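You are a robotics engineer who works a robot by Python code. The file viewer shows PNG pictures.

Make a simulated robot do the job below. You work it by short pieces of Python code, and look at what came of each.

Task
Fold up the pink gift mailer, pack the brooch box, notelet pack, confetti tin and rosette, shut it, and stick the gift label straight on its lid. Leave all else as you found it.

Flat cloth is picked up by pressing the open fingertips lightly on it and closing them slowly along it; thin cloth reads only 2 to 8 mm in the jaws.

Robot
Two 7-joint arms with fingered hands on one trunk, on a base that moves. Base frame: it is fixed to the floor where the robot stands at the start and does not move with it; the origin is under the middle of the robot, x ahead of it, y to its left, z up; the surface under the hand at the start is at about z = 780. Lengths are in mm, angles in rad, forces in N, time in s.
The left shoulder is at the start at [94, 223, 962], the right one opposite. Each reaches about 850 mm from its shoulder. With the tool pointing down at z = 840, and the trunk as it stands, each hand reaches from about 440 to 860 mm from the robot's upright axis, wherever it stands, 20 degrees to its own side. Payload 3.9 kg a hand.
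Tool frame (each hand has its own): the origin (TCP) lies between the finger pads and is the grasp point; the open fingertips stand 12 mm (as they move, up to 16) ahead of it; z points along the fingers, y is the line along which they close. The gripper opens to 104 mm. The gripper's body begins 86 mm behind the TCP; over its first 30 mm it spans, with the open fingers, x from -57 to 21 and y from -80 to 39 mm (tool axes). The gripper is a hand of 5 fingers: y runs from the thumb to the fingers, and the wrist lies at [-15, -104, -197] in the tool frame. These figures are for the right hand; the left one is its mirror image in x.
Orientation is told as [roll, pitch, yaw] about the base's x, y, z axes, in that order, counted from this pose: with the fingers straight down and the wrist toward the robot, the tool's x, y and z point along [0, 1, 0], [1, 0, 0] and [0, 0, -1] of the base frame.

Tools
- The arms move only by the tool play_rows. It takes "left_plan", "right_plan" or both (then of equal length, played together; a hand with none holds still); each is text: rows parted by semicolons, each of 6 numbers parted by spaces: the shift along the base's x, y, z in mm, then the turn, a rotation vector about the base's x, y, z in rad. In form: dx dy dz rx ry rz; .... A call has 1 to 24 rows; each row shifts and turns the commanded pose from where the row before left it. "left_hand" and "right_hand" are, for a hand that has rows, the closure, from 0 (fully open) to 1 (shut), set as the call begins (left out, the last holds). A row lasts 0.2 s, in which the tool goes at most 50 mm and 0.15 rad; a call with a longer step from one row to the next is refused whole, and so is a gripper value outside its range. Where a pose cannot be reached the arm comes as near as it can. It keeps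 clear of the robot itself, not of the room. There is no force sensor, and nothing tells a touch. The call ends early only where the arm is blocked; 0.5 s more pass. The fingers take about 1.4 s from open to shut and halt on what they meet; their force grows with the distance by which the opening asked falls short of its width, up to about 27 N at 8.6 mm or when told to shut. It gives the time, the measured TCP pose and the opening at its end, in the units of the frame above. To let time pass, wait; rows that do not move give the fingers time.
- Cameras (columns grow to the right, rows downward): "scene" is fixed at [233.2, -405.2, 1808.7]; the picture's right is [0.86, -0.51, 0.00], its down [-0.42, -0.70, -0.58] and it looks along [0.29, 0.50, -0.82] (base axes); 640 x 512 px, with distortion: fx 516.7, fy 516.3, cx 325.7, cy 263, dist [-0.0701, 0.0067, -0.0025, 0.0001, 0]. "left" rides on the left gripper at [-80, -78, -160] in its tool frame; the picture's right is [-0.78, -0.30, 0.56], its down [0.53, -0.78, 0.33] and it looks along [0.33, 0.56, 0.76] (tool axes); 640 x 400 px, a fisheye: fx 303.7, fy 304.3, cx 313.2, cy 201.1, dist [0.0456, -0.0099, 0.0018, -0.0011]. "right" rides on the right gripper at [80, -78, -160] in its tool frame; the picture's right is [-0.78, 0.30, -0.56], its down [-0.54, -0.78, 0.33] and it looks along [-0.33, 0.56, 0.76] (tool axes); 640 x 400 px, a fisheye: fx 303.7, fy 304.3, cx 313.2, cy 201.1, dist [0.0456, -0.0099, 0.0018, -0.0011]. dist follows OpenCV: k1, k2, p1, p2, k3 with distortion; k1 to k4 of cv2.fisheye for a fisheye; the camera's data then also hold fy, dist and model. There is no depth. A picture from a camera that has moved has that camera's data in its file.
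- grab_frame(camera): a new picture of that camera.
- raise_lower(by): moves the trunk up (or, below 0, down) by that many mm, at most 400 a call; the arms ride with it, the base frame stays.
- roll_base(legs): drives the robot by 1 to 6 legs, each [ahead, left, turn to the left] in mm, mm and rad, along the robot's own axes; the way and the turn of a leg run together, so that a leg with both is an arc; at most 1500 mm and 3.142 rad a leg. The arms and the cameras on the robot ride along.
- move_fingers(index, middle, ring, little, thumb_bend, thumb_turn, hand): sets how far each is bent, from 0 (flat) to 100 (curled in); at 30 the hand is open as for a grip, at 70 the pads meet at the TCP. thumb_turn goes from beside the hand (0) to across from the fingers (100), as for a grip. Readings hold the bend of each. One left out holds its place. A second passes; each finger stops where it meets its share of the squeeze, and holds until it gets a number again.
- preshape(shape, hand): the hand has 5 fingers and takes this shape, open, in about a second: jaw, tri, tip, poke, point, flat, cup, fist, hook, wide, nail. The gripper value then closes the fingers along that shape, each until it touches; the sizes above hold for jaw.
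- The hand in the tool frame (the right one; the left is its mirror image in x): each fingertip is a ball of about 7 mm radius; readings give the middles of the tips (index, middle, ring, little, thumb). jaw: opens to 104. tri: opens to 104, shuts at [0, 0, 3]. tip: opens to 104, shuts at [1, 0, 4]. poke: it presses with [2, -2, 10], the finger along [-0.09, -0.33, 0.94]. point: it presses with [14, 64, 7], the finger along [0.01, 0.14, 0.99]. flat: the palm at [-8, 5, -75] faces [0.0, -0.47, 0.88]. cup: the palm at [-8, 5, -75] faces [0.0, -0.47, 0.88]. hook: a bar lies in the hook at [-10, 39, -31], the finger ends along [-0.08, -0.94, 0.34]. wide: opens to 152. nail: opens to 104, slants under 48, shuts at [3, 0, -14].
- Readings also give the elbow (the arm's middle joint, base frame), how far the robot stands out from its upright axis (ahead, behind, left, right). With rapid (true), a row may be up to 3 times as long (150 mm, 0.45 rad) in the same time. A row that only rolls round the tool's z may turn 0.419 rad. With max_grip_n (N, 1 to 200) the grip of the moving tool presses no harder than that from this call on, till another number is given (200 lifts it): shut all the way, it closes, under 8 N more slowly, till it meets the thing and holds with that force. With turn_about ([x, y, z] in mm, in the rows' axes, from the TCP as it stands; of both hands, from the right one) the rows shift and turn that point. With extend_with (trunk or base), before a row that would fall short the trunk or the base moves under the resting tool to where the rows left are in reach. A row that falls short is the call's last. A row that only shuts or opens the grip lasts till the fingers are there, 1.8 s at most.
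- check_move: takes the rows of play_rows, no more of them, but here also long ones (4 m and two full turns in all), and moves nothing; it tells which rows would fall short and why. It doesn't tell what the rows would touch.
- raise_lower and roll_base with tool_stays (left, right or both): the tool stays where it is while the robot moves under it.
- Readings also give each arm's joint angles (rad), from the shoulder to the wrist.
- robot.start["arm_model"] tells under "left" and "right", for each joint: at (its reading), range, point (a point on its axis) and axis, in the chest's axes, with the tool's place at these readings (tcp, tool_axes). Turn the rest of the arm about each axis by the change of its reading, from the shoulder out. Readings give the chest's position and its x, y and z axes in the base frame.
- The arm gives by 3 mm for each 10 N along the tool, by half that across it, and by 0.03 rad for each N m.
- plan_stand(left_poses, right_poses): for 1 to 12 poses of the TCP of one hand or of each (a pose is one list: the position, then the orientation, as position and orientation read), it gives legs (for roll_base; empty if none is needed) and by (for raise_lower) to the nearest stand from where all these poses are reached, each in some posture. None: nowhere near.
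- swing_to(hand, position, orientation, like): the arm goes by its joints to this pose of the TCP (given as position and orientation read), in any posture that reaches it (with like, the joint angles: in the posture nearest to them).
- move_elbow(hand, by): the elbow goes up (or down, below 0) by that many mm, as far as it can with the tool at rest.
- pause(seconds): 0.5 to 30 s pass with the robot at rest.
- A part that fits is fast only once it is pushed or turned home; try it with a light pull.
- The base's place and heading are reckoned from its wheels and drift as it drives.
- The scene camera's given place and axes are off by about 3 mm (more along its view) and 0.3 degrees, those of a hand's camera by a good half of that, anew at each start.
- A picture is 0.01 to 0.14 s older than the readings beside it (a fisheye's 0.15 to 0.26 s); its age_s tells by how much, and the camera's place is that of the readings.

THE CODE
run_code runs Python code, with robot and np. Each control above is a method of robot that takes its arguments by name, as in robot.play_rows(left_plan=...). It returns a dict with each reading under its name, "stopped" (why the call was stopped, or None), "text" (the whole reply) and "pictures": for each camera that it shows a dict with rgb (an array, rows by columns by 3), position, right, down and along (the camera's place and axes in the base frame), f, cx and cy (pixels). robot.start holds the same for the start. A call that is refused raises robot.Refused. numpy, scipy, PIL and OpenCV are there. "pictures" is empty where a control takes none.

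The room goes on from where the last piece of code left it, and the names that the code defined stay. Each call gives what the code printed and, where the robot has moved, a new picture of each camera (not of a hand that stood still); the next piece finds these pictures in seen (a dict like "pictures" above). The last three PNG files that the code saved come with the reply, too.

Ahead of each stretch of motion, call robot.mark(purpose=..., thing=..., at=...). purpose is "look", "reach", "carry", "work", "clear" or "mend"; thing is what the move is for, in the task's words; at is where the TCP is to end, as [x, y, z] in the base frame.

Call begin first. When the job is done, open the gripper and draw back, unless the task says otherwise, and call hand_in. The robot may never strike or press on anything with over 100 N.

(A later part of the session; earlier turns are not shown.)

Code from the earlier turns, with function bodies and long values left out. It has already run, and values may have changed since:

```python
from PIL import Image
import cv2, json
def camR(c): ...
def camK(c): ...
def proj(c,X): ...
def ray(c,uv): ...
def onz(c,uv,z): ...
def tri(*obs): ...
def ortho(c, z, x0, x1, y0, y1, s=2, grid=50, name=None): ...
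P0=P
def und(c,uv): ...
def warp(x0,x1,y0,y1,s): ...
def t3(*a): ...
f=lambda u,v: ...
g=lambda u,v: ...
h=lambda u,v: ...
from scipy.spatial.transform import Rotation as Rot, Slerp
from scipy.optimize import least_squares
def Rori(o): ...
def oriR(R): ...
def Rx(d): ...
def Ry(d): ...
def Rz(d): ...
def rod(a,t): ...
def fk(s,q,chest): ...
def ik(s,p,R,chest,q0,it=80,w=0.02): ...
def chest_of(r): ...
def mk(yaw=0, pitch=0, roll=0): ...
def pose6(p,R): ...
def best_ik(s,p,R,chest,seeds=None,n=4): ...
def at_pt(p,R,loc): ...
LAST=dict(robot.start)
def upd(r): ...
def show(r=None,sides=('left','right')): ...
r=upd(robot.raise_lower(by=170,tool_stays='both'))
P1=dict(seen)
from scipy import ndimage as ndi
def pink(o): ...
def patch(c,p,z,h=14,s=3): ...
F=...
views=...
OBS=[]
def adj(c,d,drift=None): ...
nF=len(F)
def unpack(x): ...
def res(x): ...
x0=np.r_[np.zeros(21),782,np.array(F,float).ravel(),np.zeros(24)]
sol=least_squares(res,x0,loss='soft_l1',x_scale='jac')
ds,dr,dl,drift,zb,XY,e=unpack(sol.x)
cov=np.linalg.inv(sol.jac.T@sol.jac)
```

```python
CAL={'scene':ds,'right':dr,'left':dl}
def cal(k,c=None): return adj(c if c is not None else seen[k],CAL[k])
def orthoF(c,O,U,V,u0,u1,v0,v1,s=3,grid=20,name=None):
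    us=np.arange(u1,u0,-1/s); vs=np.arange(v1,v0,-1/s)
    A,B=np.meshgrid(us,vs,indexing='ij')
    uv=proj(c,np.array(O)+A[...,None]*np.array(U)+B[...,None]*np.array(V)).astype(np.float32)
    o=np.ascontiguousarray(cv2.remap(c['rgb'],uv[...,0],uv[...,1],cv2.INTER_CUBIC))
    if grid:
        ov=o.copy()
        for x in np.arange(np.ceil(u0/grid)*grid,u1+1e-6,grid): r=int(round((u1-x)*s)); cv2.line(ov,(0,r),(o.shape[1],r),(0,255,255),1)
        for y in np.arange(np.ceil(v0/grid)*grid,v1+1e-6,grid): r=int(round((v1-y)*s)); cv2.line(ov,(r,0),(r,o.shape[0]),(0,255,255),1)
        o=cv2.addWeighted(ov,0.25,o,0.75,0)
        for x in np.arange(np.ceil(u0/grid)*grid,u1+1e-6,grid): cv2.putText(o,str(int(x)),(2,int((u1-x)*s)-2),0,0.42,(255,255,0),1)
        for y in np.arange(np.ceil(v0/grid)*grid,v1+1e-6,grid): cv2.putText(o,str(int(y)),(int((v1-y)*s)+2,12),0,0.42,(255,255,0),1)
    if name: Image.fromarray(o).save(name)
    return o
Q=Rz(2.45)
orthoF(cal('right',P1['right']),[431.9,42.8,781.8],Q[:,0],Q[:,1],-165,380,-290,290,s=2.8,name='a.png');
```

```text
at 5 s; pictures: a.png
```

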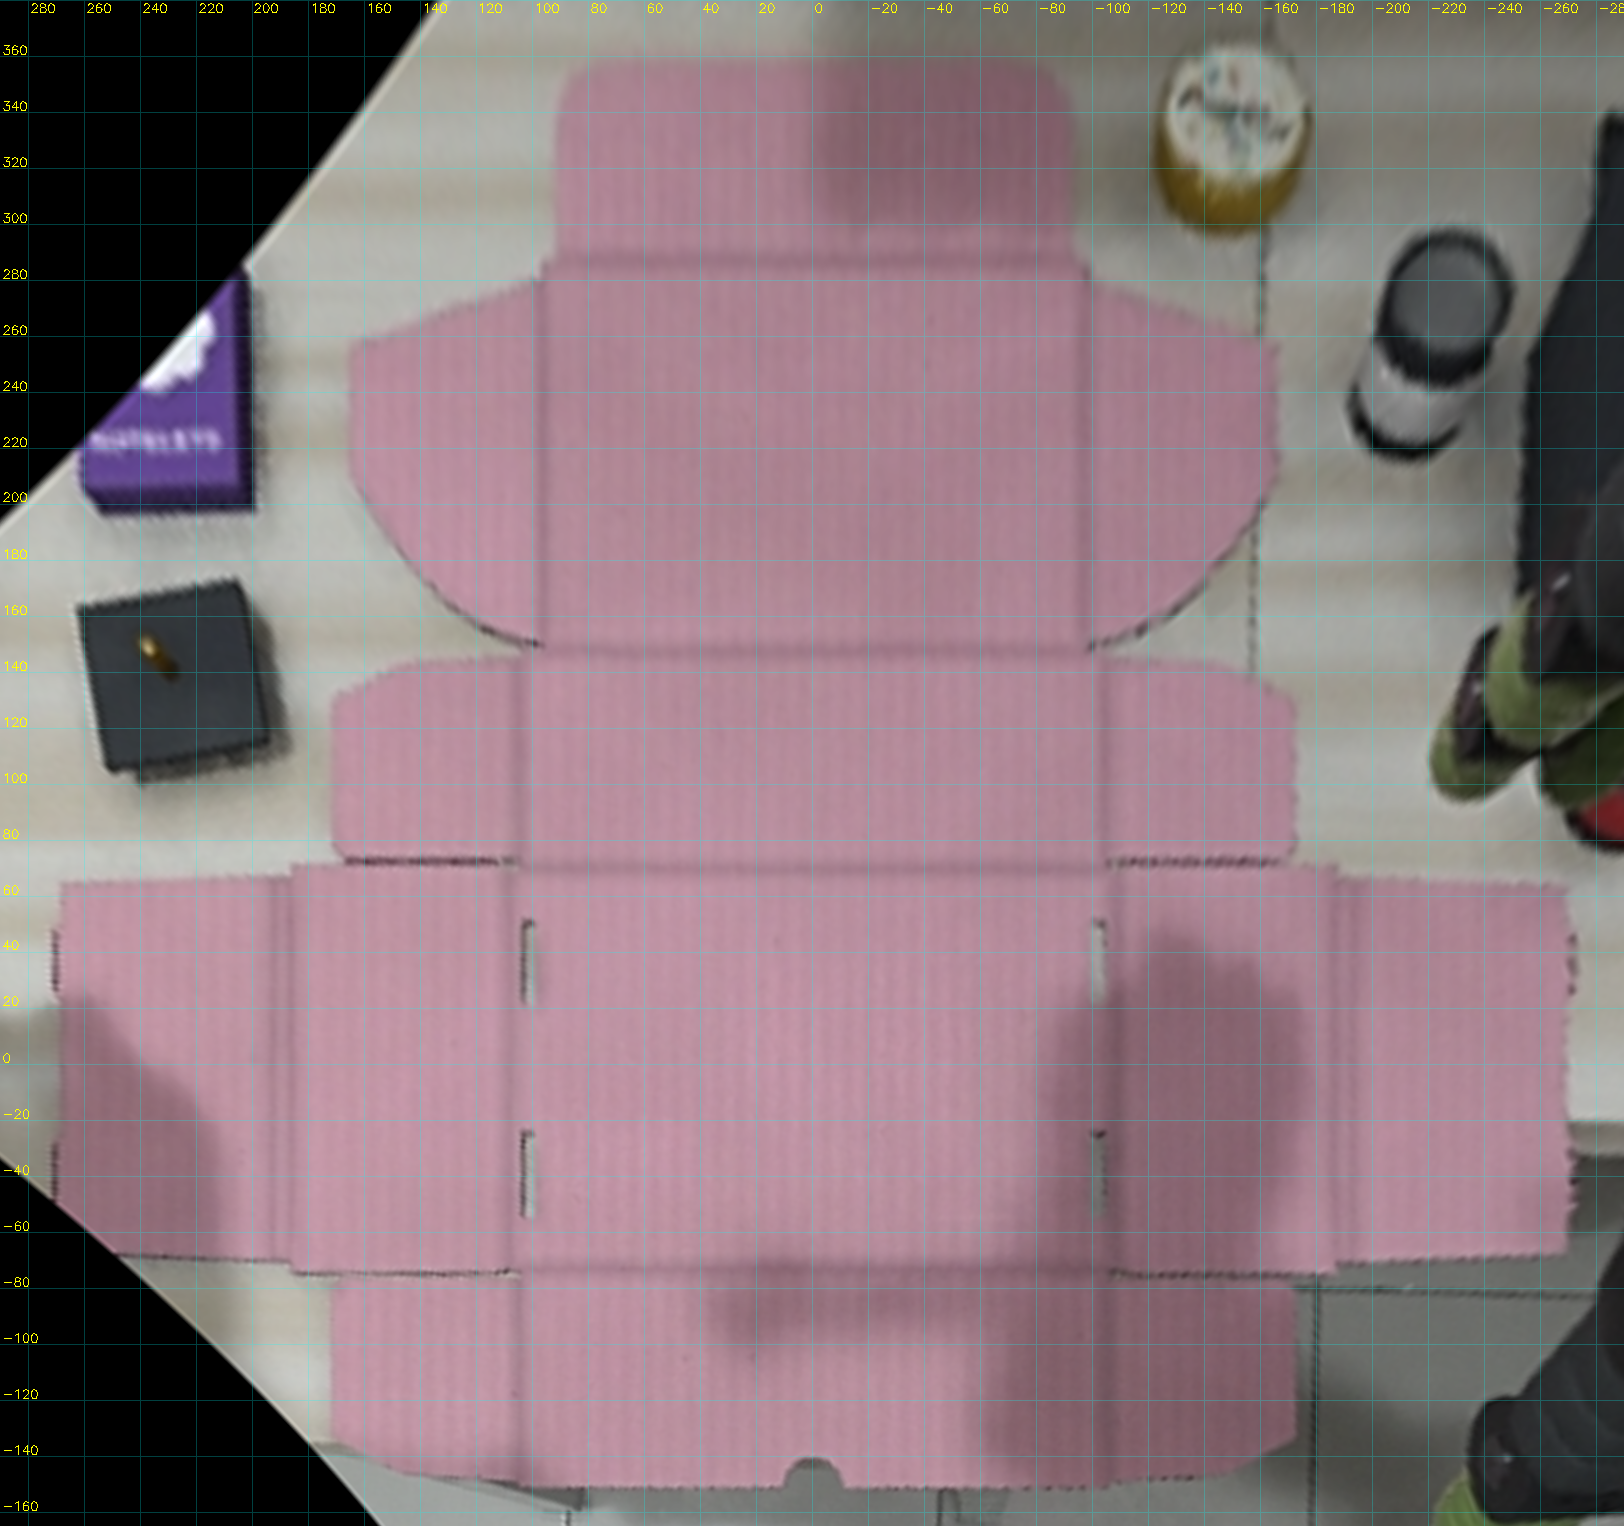

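```python
# ---------- box model
def T(R=np.eye(3),t=(0,0,0)):
    M=np.eye(4); M[:3,:3]=R; M[:3,3]=t; return M
def child(par,org,outdeg,ang):
    # child frame: x away from hinge, y along hinge, z inside normal
    return par@T(Rz(outdeg),org)@T(Ry(-ang))
BOX=dict(x=430.2,y=42.2,z=781.0,yaw=2.45,tilt=0,fw=0,bw=0,lid=0,tuck=0,efl=0,efr=0,ebl=0,ebr=0,wl=0,wr=0,sl=0,sr=0,il=0,ir=0)
def rect(l,h,h2=None): h2=h2 or h; return [(0,-h),(l,-h2),(l,h2),(0,h)]
def panels(b):
    B=T(Rz(b['yaw']),(b['x'],b['y'],b['z']))@T(np.eye(3),(71.5,0,0))@T(Ry(b['tilt']))@T(np.eye(3),(-71.5,0,0))
    o={}; o['base']=(B,[(-71.5,-108),(71.5,-108),(71.5,108),(-71.5,108)])
    Fw=child(B,(-71.5,0,0),180,b['fw']); o['fw']=(Fw,[(0,-104.3),(78,-104.3),(78,-10),(71,-7),(68,0),(71,7),(78,10),(78,104.3),(0,104.3)])
    Bw=child(B,(71.5,0,0),0,b['bw']); o['bw']=(Bw,rect(78,104.3))
    ear=[(0,3),(64,3),(68,7),(68,62),(43,74),(0,76.5)]
    for n,W,sg in [('ebl',Bw,1),('ebr',Bw,-1),('efl',Fw,-1),('efr',Fw,1)]:
        o[n]=(child(W,(0,sg*104.3,0),90*sg,b[n]),[(a,-sg*c) for a,c in ear])
    Ld=child(Bw,(78,0,0),0,b['lid']); o['lid']=(Ld,rect(139.5,97.3))
    wing=[(0,2),(15,6),(33,16),(49,32),(66,58),(68.5,66),(68.5,109),(0,132)]
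    for n,sg in [('wl',1),('wr',-1)]:
        o[n]=(child(Ld,(0,sg*97.3,0),90*sg,b[n]),[(a,-sg*c) for a,c in wing])
    o['tuck']=(child(Ld,(139.5,0,0),0,b['tuck']),[(0,-92.5),(54,-92.5),(67,-87),(72,-75),(72,75),(67,87),(54,92.5),(0,92.5)])
    for n,i,sg in [('sl','il',1),('sr','ir',-1)]:
        O=child(B,(0,sg*108,0),90*sg,b[n]); o[n]=(O,rect(78.5,73))
        Sp=child(O,(78.5,0,0),0,b[i]/2); o[i+'s']=(Sp,rect(6.5,69))
        o[i]=(child(Sp,(6.5,0,0),0,b[i]/2),rect(76,69,66))
    return o
def pw(b,n,x,y,z=0): return (panels(b)[n][0]@np.array([x,y,z,1.]))[:3]
def outline(b,names=None,step=6):
    out={}
    for n,(M,poly) in panels(b).items():
        if names and n not in names: continue
        p=np.array(poly,float); pts=[]
        for a,c in zip(p,np.roll(p,-1,0)):
            k=max(1,int(np.linalg.norm(c-a)/step)); pts+=[a+(c-a)*t/k for t in range(k)]
        pts=np.array(pts); out[n]=pts@M[:3,:2].T+M[:3,3]
    return out
def view(k,b=None,roi=None,s=3,name=None,c=None,pts=None,gain=1.0,names=None):
    c=c or cal(k); im=c['rgb']; H_,W_=im.shape[:2]
    x0,y0,x1,y1=roi or (0,0,W_,H_)
    o=cv2.resize(im[y0:y1,x0:x1],None,fx=s,fy=s,interpolation=cv2.INTER_CUBIC)
    o=np.clip(o*gain,0,255).astype(np.uint8)
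    tr=lambda uv:(uv-[x0,y0]+0.5)*s-0.5
    if b:
        for n,p in outline(b,names).items():
            for u,v in tr(proj(c,p)):
                if 0<=u<o.shape[1] and 0<=v<o.shape[0]: cv2.circle(o,(int(round(u)),int(round(v))),1,(0,255,0),-1)
    if pts is not None:
        for u,v in tr(proj(c,np.array(pts,float).reshape(-1,3))): cv2.circle(o,(int(round(u)),int(round(v))),4,(255,255,0),1)
    if name: Image.fromarray(o).save(name)
    return o
# ---------- motion helpers
def meas(s): return np.array(LAST[s+'_position'],float),Rori(LAST[s+'_orientation'])
CMD={s:meas(s) for s in('left','right')}
def sync(*ss):
    for s in ss or ('left','right'): CMD[s]=meas(s)
def tips(s):
    p,R=meas(s); return p+np.array(LAST[s+'_fingertips'])@R.T
def seg(a,b,n,ease=False):
    out=[]; rv=Rot.from_matrix(b[1]@a[1].T).as_rotvec()
    for i in range(1,n+1):
        t=i/n
        if ease: t=0.5*t+0.5*(3*t*t-2*t**3)
        out.append((a[0]+(np.array(b[0],float)-a[0])*t,Rot.from_rotvec(rv*t).as_matrix()@a[1]))
    return out
def path(s,wps,start=None,v=40,w=0.125):
    cur=start or CMD[s]; out=[]
    for wp in wps:
        b=(np.array(wp[0],float),wp[1] if wp[1] is not None else cur[1])
        n=int(np.ceil(max(np.linalg.norm(b[0]-cur[0])/v,np.linalg.norm(Rot.from_matrix(b[1]@cur[1].T).as_rotvec())/w,1)))
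        if len(wp)>2: n=max(n,wp[2])
        out+=seg(cur,b,n); cur=b
    return out
def spline(s,wps,n=None,start=None,v=40,w=0.125):
    from scipy.interpolate import PchipInterpolator
    cur=start or CMD[s]; ps=[cur[0]]; Rs=[cur[1]]
    for wp in wps: ps.append(np.array(wp[0],float)); Rs.append(wp[1] if wp[1] is not None else Rs[-1])
    d=[max(np.linalg.norm(b-a)/v,np.linalg.norm(Rot.from_matrix(B@A.T).as_rotvec())/w,0.3) for a,b,A,B in zip(ps,ps[1:],Rs,Rs[1:])]
    t=np.r_[0,np.cumsum(d)]; f=PchipInterpolator(t,np.array(ps)); sl=Slerp(t,Rot.from_matrix(np.array(Rs)))
    n=max(n or 0,int(np.ceil(t[-1])))
    while True:
        tt=np.linspace(0,t[-1],n+1); tt[-1]=t[-1]; pp=f(tt)
        if np.linalg.norm(np.diff(pp,axis=0),axis=1).max()<49: break
        n+=1
    return [(pp[i],sl(tt[i]).as_matrix()) for i in range(1,n+1)]
def rows(start,poses):
    cur=start; o=[]
    for p,R in poses:
        o.append('%.2f %.2f %.2f %.5f %.5f %.5f'%(*(p-cur[0]),*Rot.from_matrix(R@cur[1].T).as_rotvec())); cur=(p,R)
    return '; '.join(o)
def pad(L,R):
    n=max(len(L or []),len(R or []))
    f=lambda A:None if not A else A+[A[-1]]*(n-len(A))
    return f(L),f(R),n
def chk(L=None,R=None):
    L,R,n=pad(L,R); k=int(np.ceil(n/24)); idx=sorted(set(list(range(k-1,n,k))+[n-1])); kw={}
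    if L: kw['left_plan']=rows(CMD['left'],[L[i] for i in idx])
    if R: kw['right_plan']=rows(CMD['right'],[R[i] for i in idx])
    print(robot.check_move(**kw)['text'])
def play(L=None,R=None,lh=None,rh=None,**ex):
    L,R,n=pad(L,R); k=int(np.ceil(n/24)); m=int(np.ceil(n/k))
    for i in range(0,n,m):
        kw=dict(ex)
        if L: kw['left_plan']=rows(CMD['left'],L[i:i+m])
        if R: kw['right_plan']=rows(CMD['right'],R[i:i+m])
        if i==0 and lh is not None: kw['left_hand']=lh
        if i==0 and rh is not None: kw['right_hand']=rh
        r=upd(robot.play_rows(**kw))
        if L: CMD['left']=L[i:i+m][-1]
        if R: CMD['right']=R[i:i+m][-1]
        if r['stopped']: print('STOPPED',r['text'][:900]); break
    for s in('left','right'):
        p,Rm=meas(s); print(s,'at',p,'err',(p-CMD[s][0]).round(1),np.degrees(Rot.from_matrix(Rm@CMD[s][1].T).as_rotvec()).round(1),'gap',LAST[s+'_finger_gap'],'q',LAST[s+'_joint angles'])
    return r
def simq(s,poses,every=3):
    q=np.array(LAST[s+'_joint angles']); ch=chest_of(LAST)
    for i,(p,R) in enumerate(poses):
        q,e,ea,pts=ik(s,p,R,ch,q)
        if i%every==every-1 or i==len(poses)-1 or e+ea>1.5: print(i,q.round(2),'%.1f %.1f'%(e,ea),'elb',pts[3].round(0),'wr',pts[5].round(0))
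robot.mark(purpose='reach',thing='pink gift mailer front wall',at=[150,-80,790])
r=upd(robot.preshape(shape='flat',hand='right'))
print(r['right_fingertips'],r['right_bend'],r['right_position'])
view('scene',BOX,(150,200,520,512),4,'a.png');
```

```text
[[10.3, 92.2, -18.5], [-10.3, 104.0, -17.8], [-31.9, 94.9, -20.8], [-52.9, 72.8, -32.0], [47.6, 51.4, -44.2]] [3.0, 1.0, 2.0, 4.0, 32.0, 8.0] [315.0, -94.0, 1005.6]
at 6 s; pictures: scene, right, a.png
```

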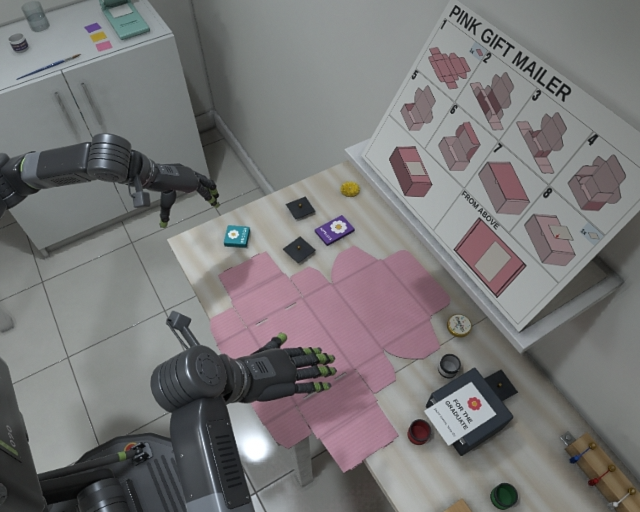

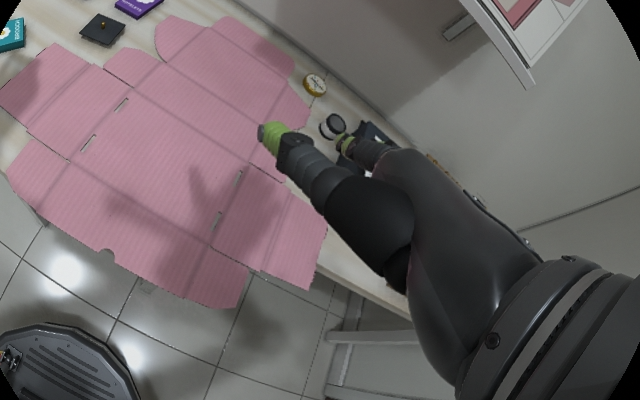

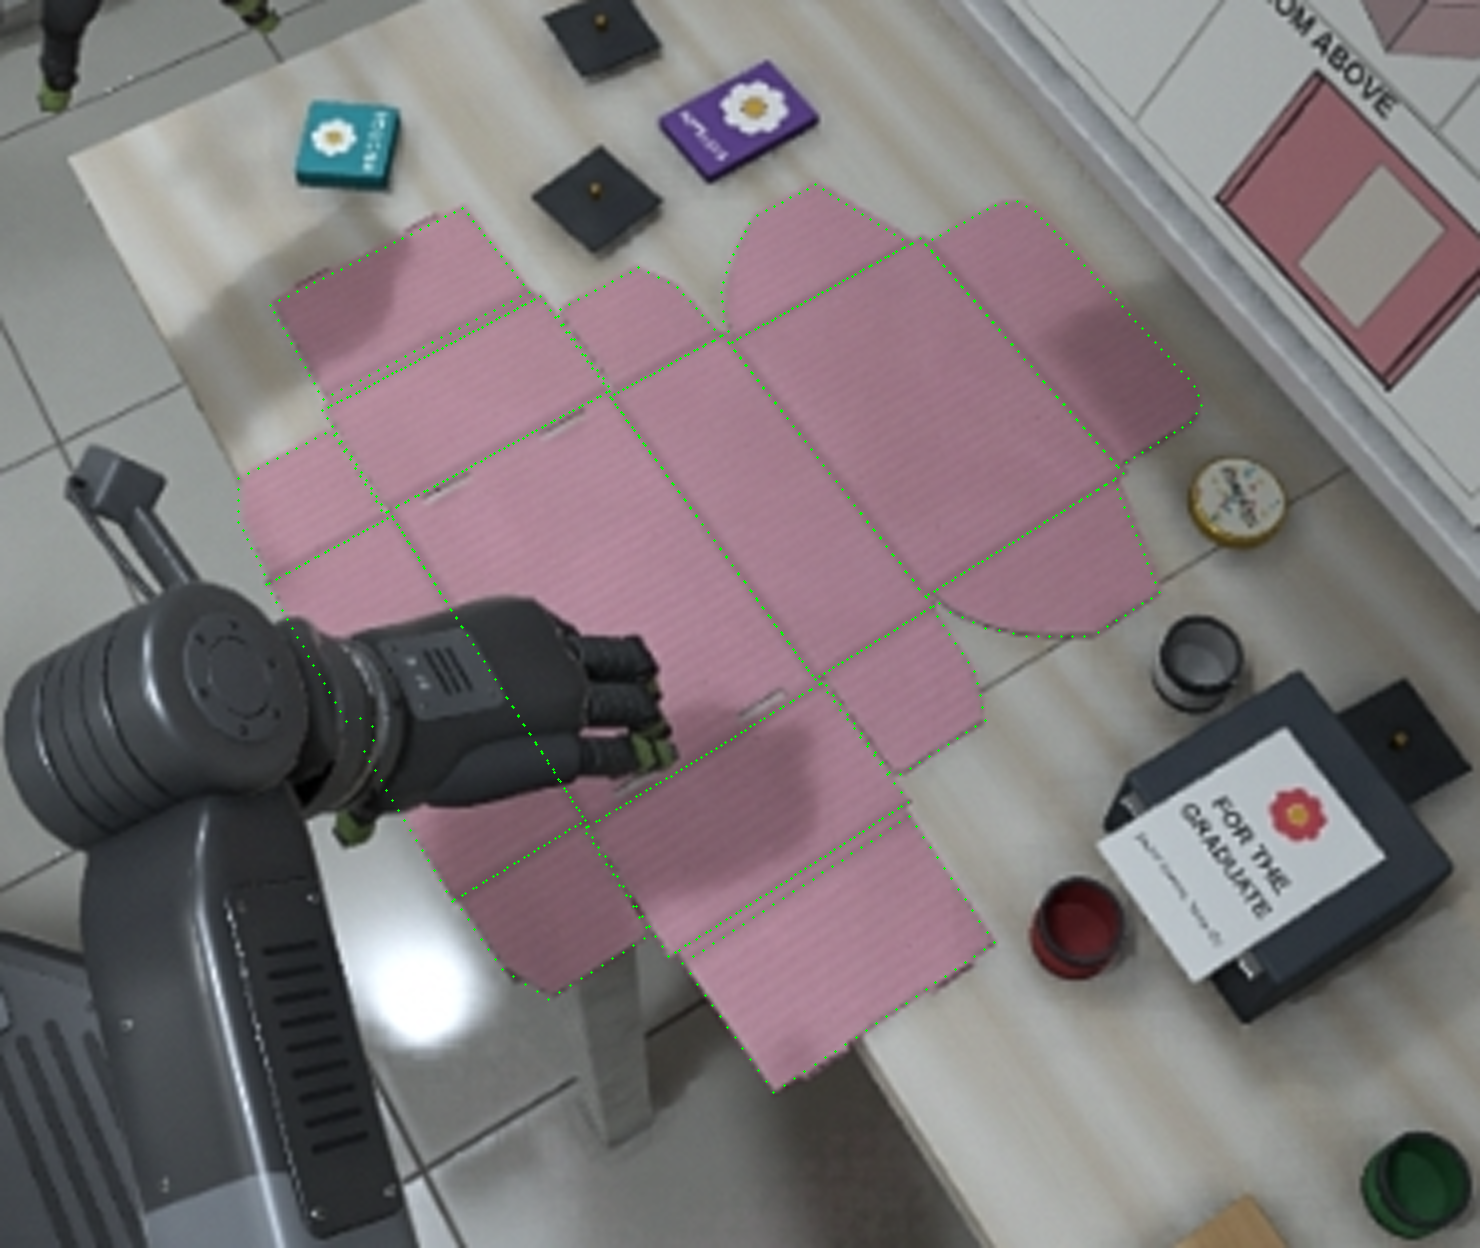

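```python
sync()
MID=np.array([-10.3,104,-17.8])
RL=mk(-78); Rs=mk(35,15)
Lp=spline('left',[([425,170,850],mk(-62)),([451.6,128.2,800],RL)],n=14)
Rp=spline('right',[(at_pt([262,-5,890],mk(25,10),MID),mk(25,10)),(at_pt([222,15,756],Rs,MID),Rs)],n=14)
simq('left',Lp); simq('right',Rp)
chk(Lp,Rp)
```

```text
2 [ 0.95  0.96 -0.73  1.93  1.02 -1.35  0.45] 0.0 0.0 elb [  48.  530. 1041.] wr [ 268.  348. 1143.]
5 [ 0.97  0.82 -0.8   1.78  1.1  -1.26  0.14] 0.0 0.0 elb [  77.  500. 1023.] wr [ 306.  322. 1113.]
8 [ 1.    0.66 -0.86  1.56  1.22 -1.2  -0.23] 0.0 0.0 elb [ 108.  459. 1009.] wr [ 352.  293. 1076.]
11 [ 1.05  0.47 -0.92  1.24  1.35 -1.19 -0.66] 0.0 0.0 elb [ 141.  404. 1002.] wr [ 405.  259. 1034.]
13 [ 1.1   0.29 -0.94  0.91  1.44 -1.21 -1.01] 0.1 0.0 elb [ 164.  349. 1005.] wr [444. 233. 997.]
2 [ 1.45  0.81 -1.4   2.41 -2.31  1.56 -1.75] 0.0 0.0 elb [ 120. -401. 1116.] wr [ 135. -101. 1150.]
4 [ 1.26  0.79 -1.4   2.49 -2.52  1.56 -1.79] 8.5 0.9 elb [ 113. -396. 1071.] wr [ 105.  -96. 1109.]
5 [ 1.03  0.76 -1.28  2.49 -2.65  1.58 -1.92] 17.0 1.5 elb [  95. -389. 1019.] wr [  97.  -93. 1085.]
6 [ 0.78  0.73 -1.15  2.49 -2.79  1.55 -2.09] 21.9 1.7 elb [  60. -382.  968.] wr [  88.  -94. 1059.]
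7 [ 1.27  0.8  -1.76  2.49 -2.84  1.34 -1.71] 20.9 2.1 elb [ 109. -399. 1067.] wr [  78.  -99. 1037.]
8 [ 0.16  0.78 -0.63  2.49 -2.84  1.4  -2.39] 66.6 12.5 elb [ -75. -399.  916.] wr [  76. -154. 1012.]
9 [-0.14  0.43 -0.39  2.49 -2.84  1.27 -2.98] 16.4 4.8 elb [-156. -307.  855.] wr [  58. -143.  993.]
10 [-0.2   0.49 -0.41  2.45 -2.84  1.13 -2.98] 16.8 4.9 elb [-171. -325.  866.] wr [  52. -147.  968.]
11 [-0.23  0.55 -0.45  2.38 -2.84  0.98 -2.98] 16.9 5.2 elb [-179. -341.  876.] wr [  48. -151.  940.]
12 [-0.24  0.6  -0.49  2.3  -2.84  0.84 -2.98] 16.9 5.4 elb [-180. -353.  884.] wr [  47. -155.  910.]
13 [-0.23  0.63 -0.55  2.21 -2.84  0.71 -2.98] 16.4 5.5 elb [-176. -363.  890.] wr [  47. -158.  879.]
right hand would fall short: row 5, 6, 7, 8, 9, 12, 13, 14 (row 5: joint 4 at its end (1 is at the shoulder); short by 18.0 mm and 0.035 rad; another posture of the arm reaches the last pose; with extend_with the robot looks for a place from which the rows are in reach)
left fingertips at the last pose, as now bent (base frame): [[457.0, 70.0, 800.0], [474.0, 73.0, 799.0], [491.0, 75.0, 803.0], [505.0, 81.0, 822.0], [439.0, 186.0, 801.0]]
right fingertips at the last pose, as now bent (base frame): [[199.0, 24.0, 756.0], [222.0, 14.0, 759.0], [225.0, -10.0, 759.0], [218.0, -41.0, 764.0], [140.0, 29.0, 771.0]]
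at 6 s; pictures: scene
```

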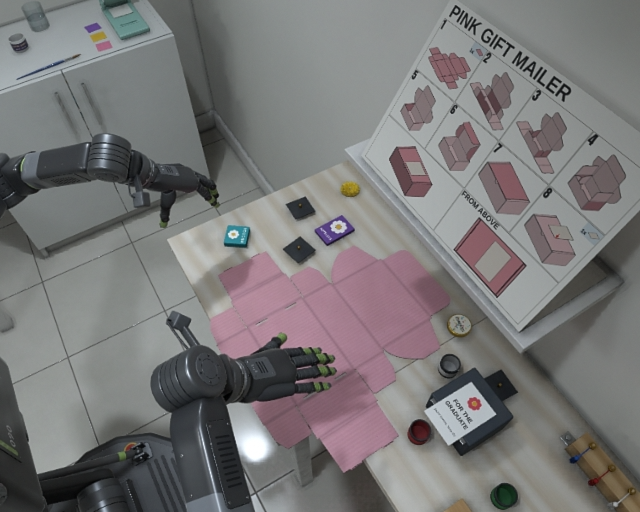

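```python
ch=chest_of(LAST); qR=np.array(LAST['right_joint angles'])
def jsim(s,q0,q1,locs,n=10):
    for t in np.linspace(0,1,n+1):
        p,R,pts,_=fk(s,q0+(q1-q0)*t,ch); print('%.1f'%t,'tcp',p.round(0),[ (p+R@np.array(l)).round(0).tolist() for l in locs],'wr',pts[5].round(0))
for yaw,pit,tip in [(35,15,[222,15,756]),(35,15,[215,-10,790]),(50,15,[222,15,756])]:
    R_=mk(yaw,pit); p_=at_pt(tip,R_,MID)
    for seed in [[0.6,0.9,-0.9,2.1,0.8,-0.9,0.3],[0.2,0.6,-0.5,2.1,0.4,-0.7,0.0]]:
        q,e,ea,pts=ik('right',p_,R_,ch,seed); print(yaw,pit,q.round(2),round(e,1),round(ea,1),pts[3].round(0),pts[5].round(0))
R_=mk(35,15); p_=at_pt([222,15,756],R_,MID)
q1=ik('right',p_,R_,ch,[0.6,0.9,-0.9,2.1,0.8,-0.9,0.3])[0]
jsim('right',qR,q1,[MID,[80,-78,-160]])
```

```text
35 15 [-0.04  0.77 -0.93  2.23 -0.19 -0.75  0.72] 0.0 0.0 [-127. -393.  907.] [  22. -131.  875.]
35 15 [-0.34  0.49 -0.53  2.23  0.08 -0.73  0.13] 0.0 0.0 [-212. -323.  876.] [  22. -131.  875.]
35 15 [-0.05  0.89 -0.89  2.36 -0.15 -0.78  0.75] 0.0 0.0 [-126. -423.  936.] [  15. -156.  909.]
35 15 [-0.37  0.59 -0.47  2.36  0.14 -0.78  0.16] 0.0 0.0 [-215. -353.  895.] [  15. -156.  909.]
50 15 [ 0.12  0.92 -0.95  2.16  0.27 -0.52  0.35] 0.0 0.0 [ -90. -428.  944.] [  66. -178.  875.]
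50 15 [-0.11  0.77 -0.64  2.16  0.51 -0.61 -0.05] 0.0 0.0 [-140. -396.  911.] [  66. -178.  875.]
0.0 tcp [ 312.  -94. 1009.] [[416.0, -104.0, 1027.0], [234.0, -14.0, 1169.0]] wr [ 208. -109. 1206.]
0.1 tcp [260. -21. 966.] [[363.0, -39.0, 948.0], [238.0, -8.0, 1160.0]] wr [ 210. -110. 1165.]
0.2 tcp [208.  41. 960.] [[293.0, 23.0, 900.0], [252.0, -17.0, 1141.0]] wr [ 207. -111. 1124.]
0.3 tcp [175.  84. 980.] [[223.0, 77.0, 885.0], [269.0, -36.0, 1102.0]] wr [ 199. -112. 1084.]
0.4 tcp [ 171.  106. 1006.] [[169.0, 119.0, 901.0], [274.0, -57.0, 1040.0]] wr [ 186. -114. 1045.]
0.5 tcp [ 192.  106. 1017.] [[143.0, 147.0, 932.0], [254.0, -72.0, 967.0]] wr [ 168. -116. 1009.]
0.6 tcp [224.  89. 999.] [[151.0, 156.0, 961.0], [207.0, -77.0, 899.0]] wr [ 146. -119.  975.]
0.7 tcp [248.  62. 948.] [[185.0, 145.0, 966.0], [142.0, -72.0, 854.0]] wr [ 120. -121.  944.]
0.8 tcp [246.  29. 873.] [[225.0, 115.0, 932.0], [76.0, -59.0, 836.0]] wr [  90. -124.  917.]
0.9 tcp [210.  -3. 788.] [[245.0, 69.0, 857.0], [26.0, -44.0, 838.0]] wr [  57. -128.  894.]
1.0 tcp [138. -32. 712.] [[222.0, 15.0, 756.0], [-4.0, -33.0, 846.0]] wr [  22. -131.  875.]
at 6 s; pictures: none, as the robot has not moved
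```

```python
Rs=mk(40,15); p_=at_pt([215,10,790],Rs,MID)
q1=ik('right',p_,Rs,ch,[0.3,0.9,-0.9,2.2,0.2,-0.7,0.5])[0]; print(q1)
robot.mark(purpose='reach',thing='pink gift mailer front wall',at=[float(v) for v in at_pt([222,15,756],Rs,MID)])
r=upd(robot.swing_to(hand='right',position=[float(v) for v in p_],orientation=[float(v) for v in oriR(Rs)],like=[float(v) for v in q1])); show(r)
sync()
print(tips('right').round(0))
Lp=spline('left',[([425,170,850],mk(-62)),([451.6,128.2,801],RL)],n=12)
Rp=path('right',[(at_pt([222,15,756],Rs,MID),Rs,6)])
robot.mark(purpose='reach',thing='pink gift mailer base',at=[452,128,793])
r=play(Lp,Rp)
print(tips('left').round(1),tips('right').round(1))
```

```text
[ 0.009  0.88  -0.906  2.335 -0.026 -0.749  0.628]
stopped: None t 10.0
left [344.1, 358.7, 968.7] [-0.003, 0.0, 0.0] gap 103.7 q [0.934, 1.087, -0.665, 2.016, 0.974, -1.45, 0.7] elb [17.6, 553.1, 1060.8]
right [135.1, -43.2, 745.3] [-0.004, -0.261, 0.701] gap 0.0 q [-0.024, 0.862, -0.871, 2.34, -0.012, -0.756, 0.586] elb [-122.8, -418.4, 929.8]
[[194.  23. 795.]
 [216.  11. 792.]
 [224. -12. 793.]
 [220. -44. 801.]
 [141.  14. 805.]]
left at [450.9 126.4 802. ] err [-0.7 -1.8  1. ] [ 0.2 -0.1  0.1] gap 103.7 q [1.091, 0.297, -0.915, 0.934, 1.41, -1.227, -0.995]
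right at [142.2 -38.2 711.7] err [ 0.2  0.5 -0.2] [-0.1 -0.   0.1] gap 0.0 q [-0.028, 0.805, -0.887, 2.222, -0.044, -0.679, 0.572]
[[457.   68.7 798.8]
 [473.7  71.1 797.9]
 [491.3  73.6 802.7]
 [504.8  80.  821. ]
 [438.5 183.7 799.9]] [[201.6  27.6 761.8]
 [223.   16.3 758.2]
 [231.1  -6.6 759.7]
 [227.3 -39.1 767.6]
 [147.9  19.2 771.6]]
at 14 s; pictures: scene, right, left
```

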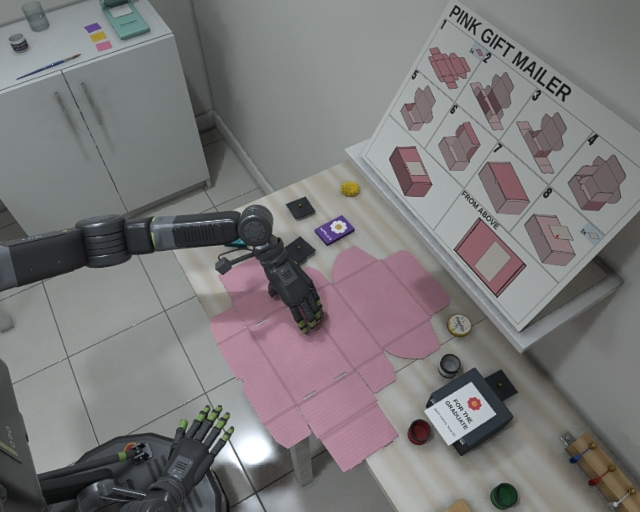

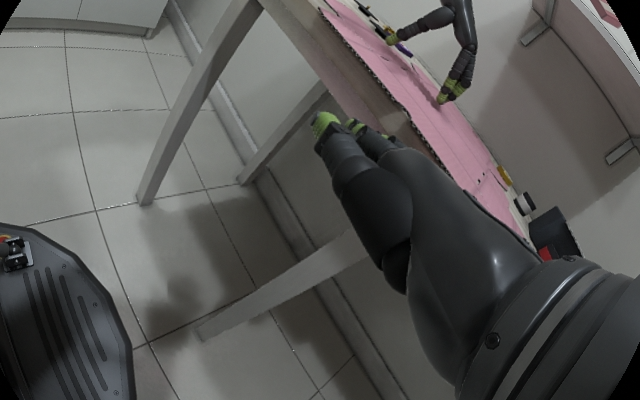

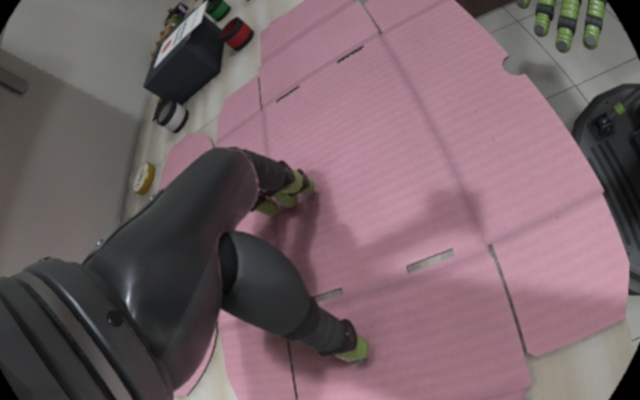

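```python
P2=dict(seen)
view('left',BOX,None,2.5,'a.png',pts=np.r_[tips('left'),tips('right')]); view('right',BOX,(290,0,600,290),5,'b.png',pts=tips('left'),gain=1.3);
```

```text
at 14 s; pictures: a.png, b.png
```

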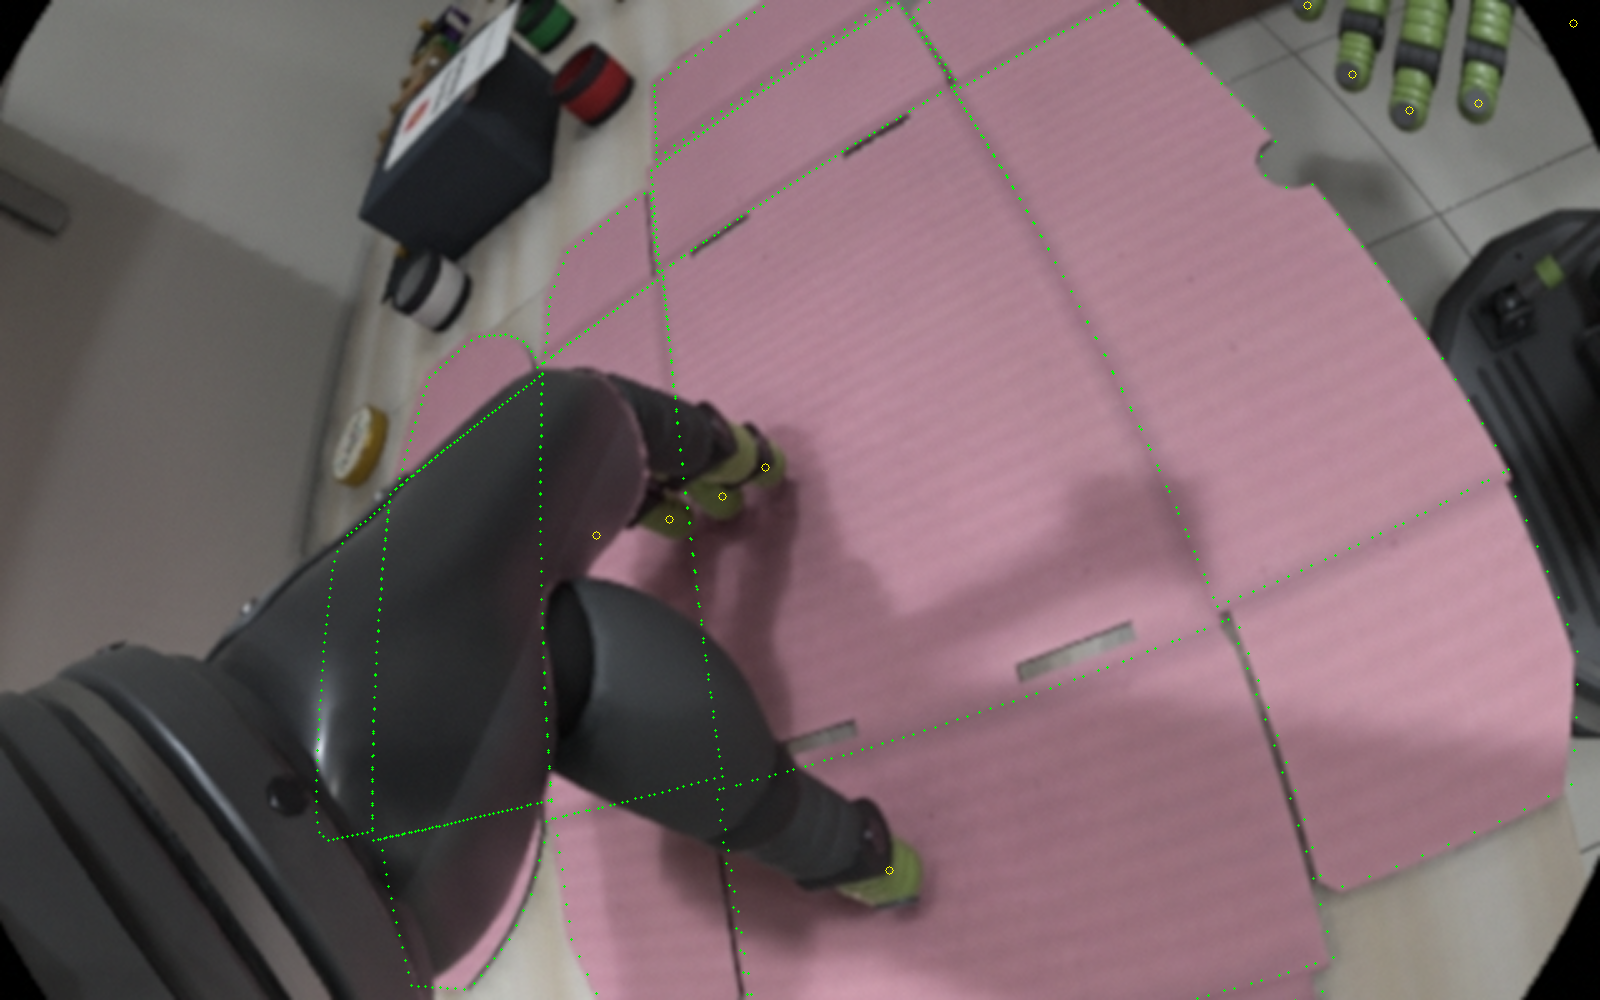

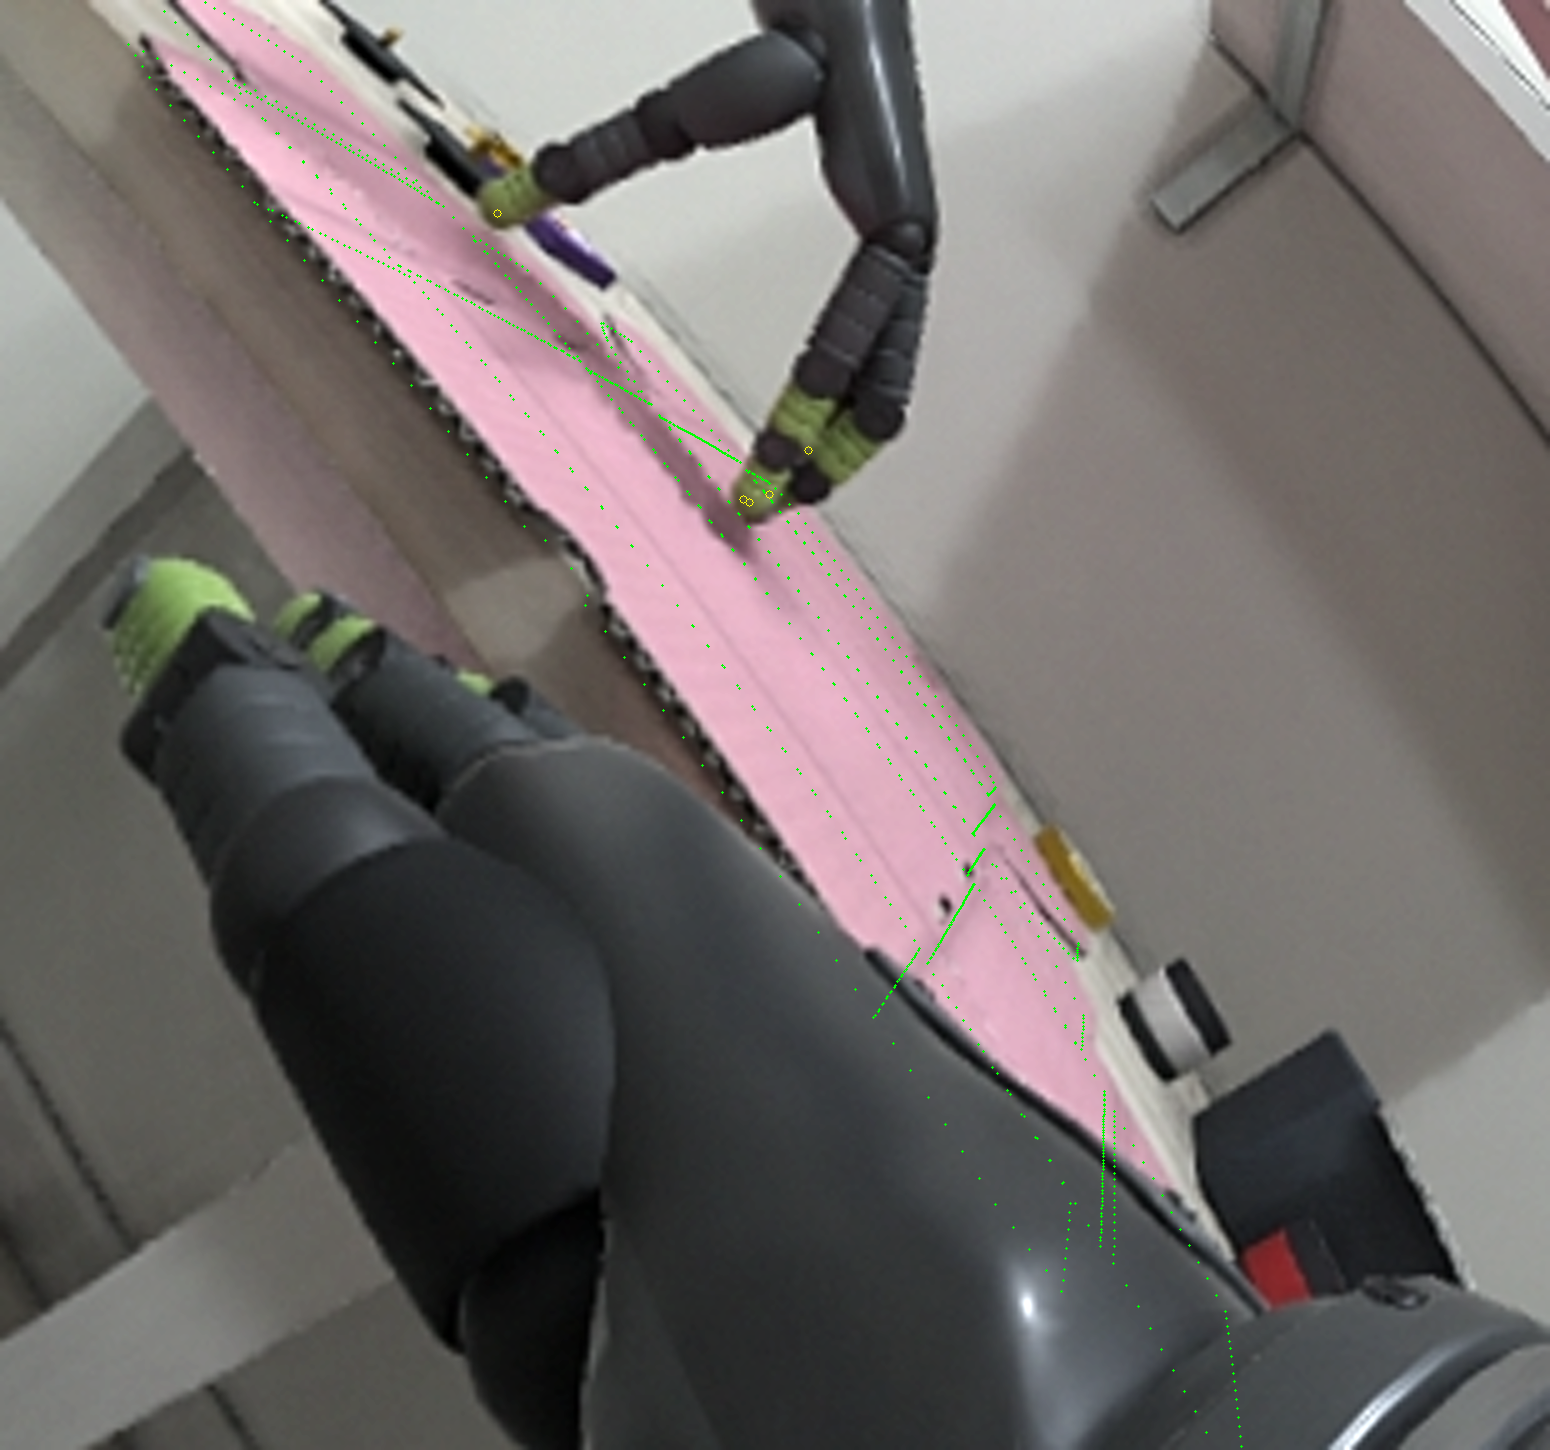

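```python
BOX['z']=784.0
robot.mark(purpose='work',thing='pink gift mailer base',at=[451,128,792])
r=play(path('left',[([451.6,128.2,791],RL,3)]))
print(r['left_fingertips']); print(tips('left').round(1))
```

```text
left at [454.1 127.8 794.7] err [ 2.5 -0.4  3.7] [ 0.1 -0.1  0.1] gap 103.3 q [1.086, 0.29, -0.911, 0.908, 1.412, -1.215, -1.019]
right at [142.  -38.3 711.8] err [ 0.   0.4 -0.1] [-0.1 -0.   0.1] gap 0.0 q [-0.028, 0.805, -0.887, 2.222, -0.044, -0.679, 0.572]
[[-6.2, 57.7, 3.0], [10.7, 58.9, 3.9], [28.4, 60.1, -0.9], [43.0, 56.6, -19.1], [-0.1, -58.6, 2.3]]
[[460.2  70.1 791.6]
 [476.9  72.5 790.8]
 [494.5  75.  795.6]
 [508.   81.5 813.8]
 [441.7 185.1 792.5]]
at 14 s; pictures: scene, left
```

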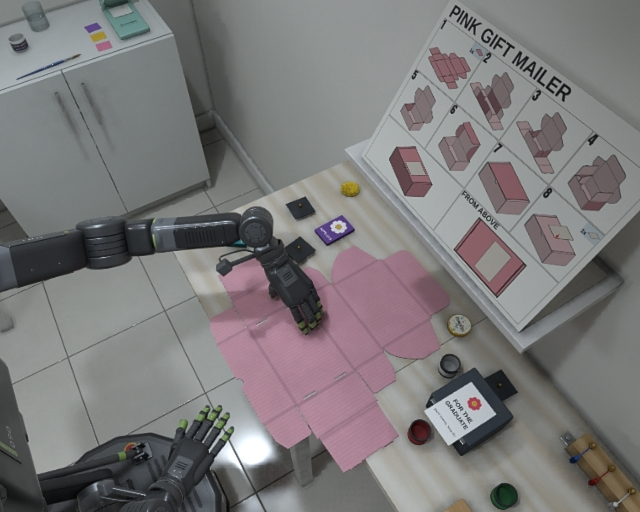

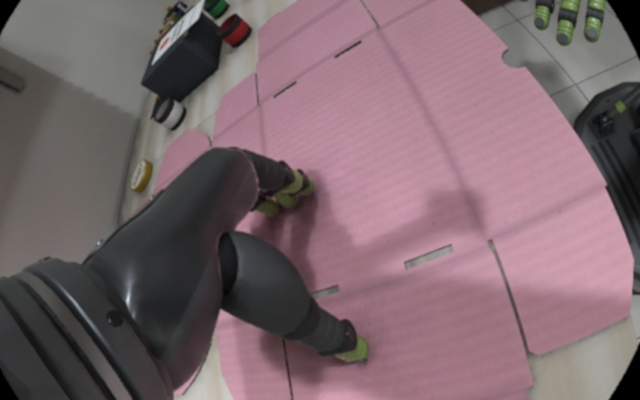

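```python
robot.mark(purpose='work',thing='pink gift mailer',at=[370,128,792])
RL=mk(-80.4)
Lp=seg(CMD['left'],(np.array([367.5,127.5,790.5]),RL),8,ease=True)
Rp=path('right',[(at_pt([218,15,747],Rs,MID),Rs,3)])
r=play(Lp,Rp)
b=dict(BOX,x=430.2-85,y=43.5,yaw=0)
for k,n in [('scene','a'),('left','b')]:
    c=cal(k,robot.grab_frame(camera=k)['pictures'][k])
    view(k,b,(120,200,480,512) if k=='scene' else None,4 if k=='scene' else 2,n+'.png',c=c)
```

```text
left at [368.5 125.2 794. ] err [ 1.  -2.3  3.5] [-0.3 -0.5  0.2] gap 104.0 q [0.923, 0.492, -0.941, 1.405, 1.37, -1.19, -0.787]
right at [136.9 -40.  703.7] err [-1.1 -1.3  0.8] [-0.2 -0.1  0.1] gap 0.0 q [-0.038, 0.808, -0.902, 2.199, -0.084, -0.651, 0.604]
at 16 s; pictures: scene, right, left, a.png, b.png
```

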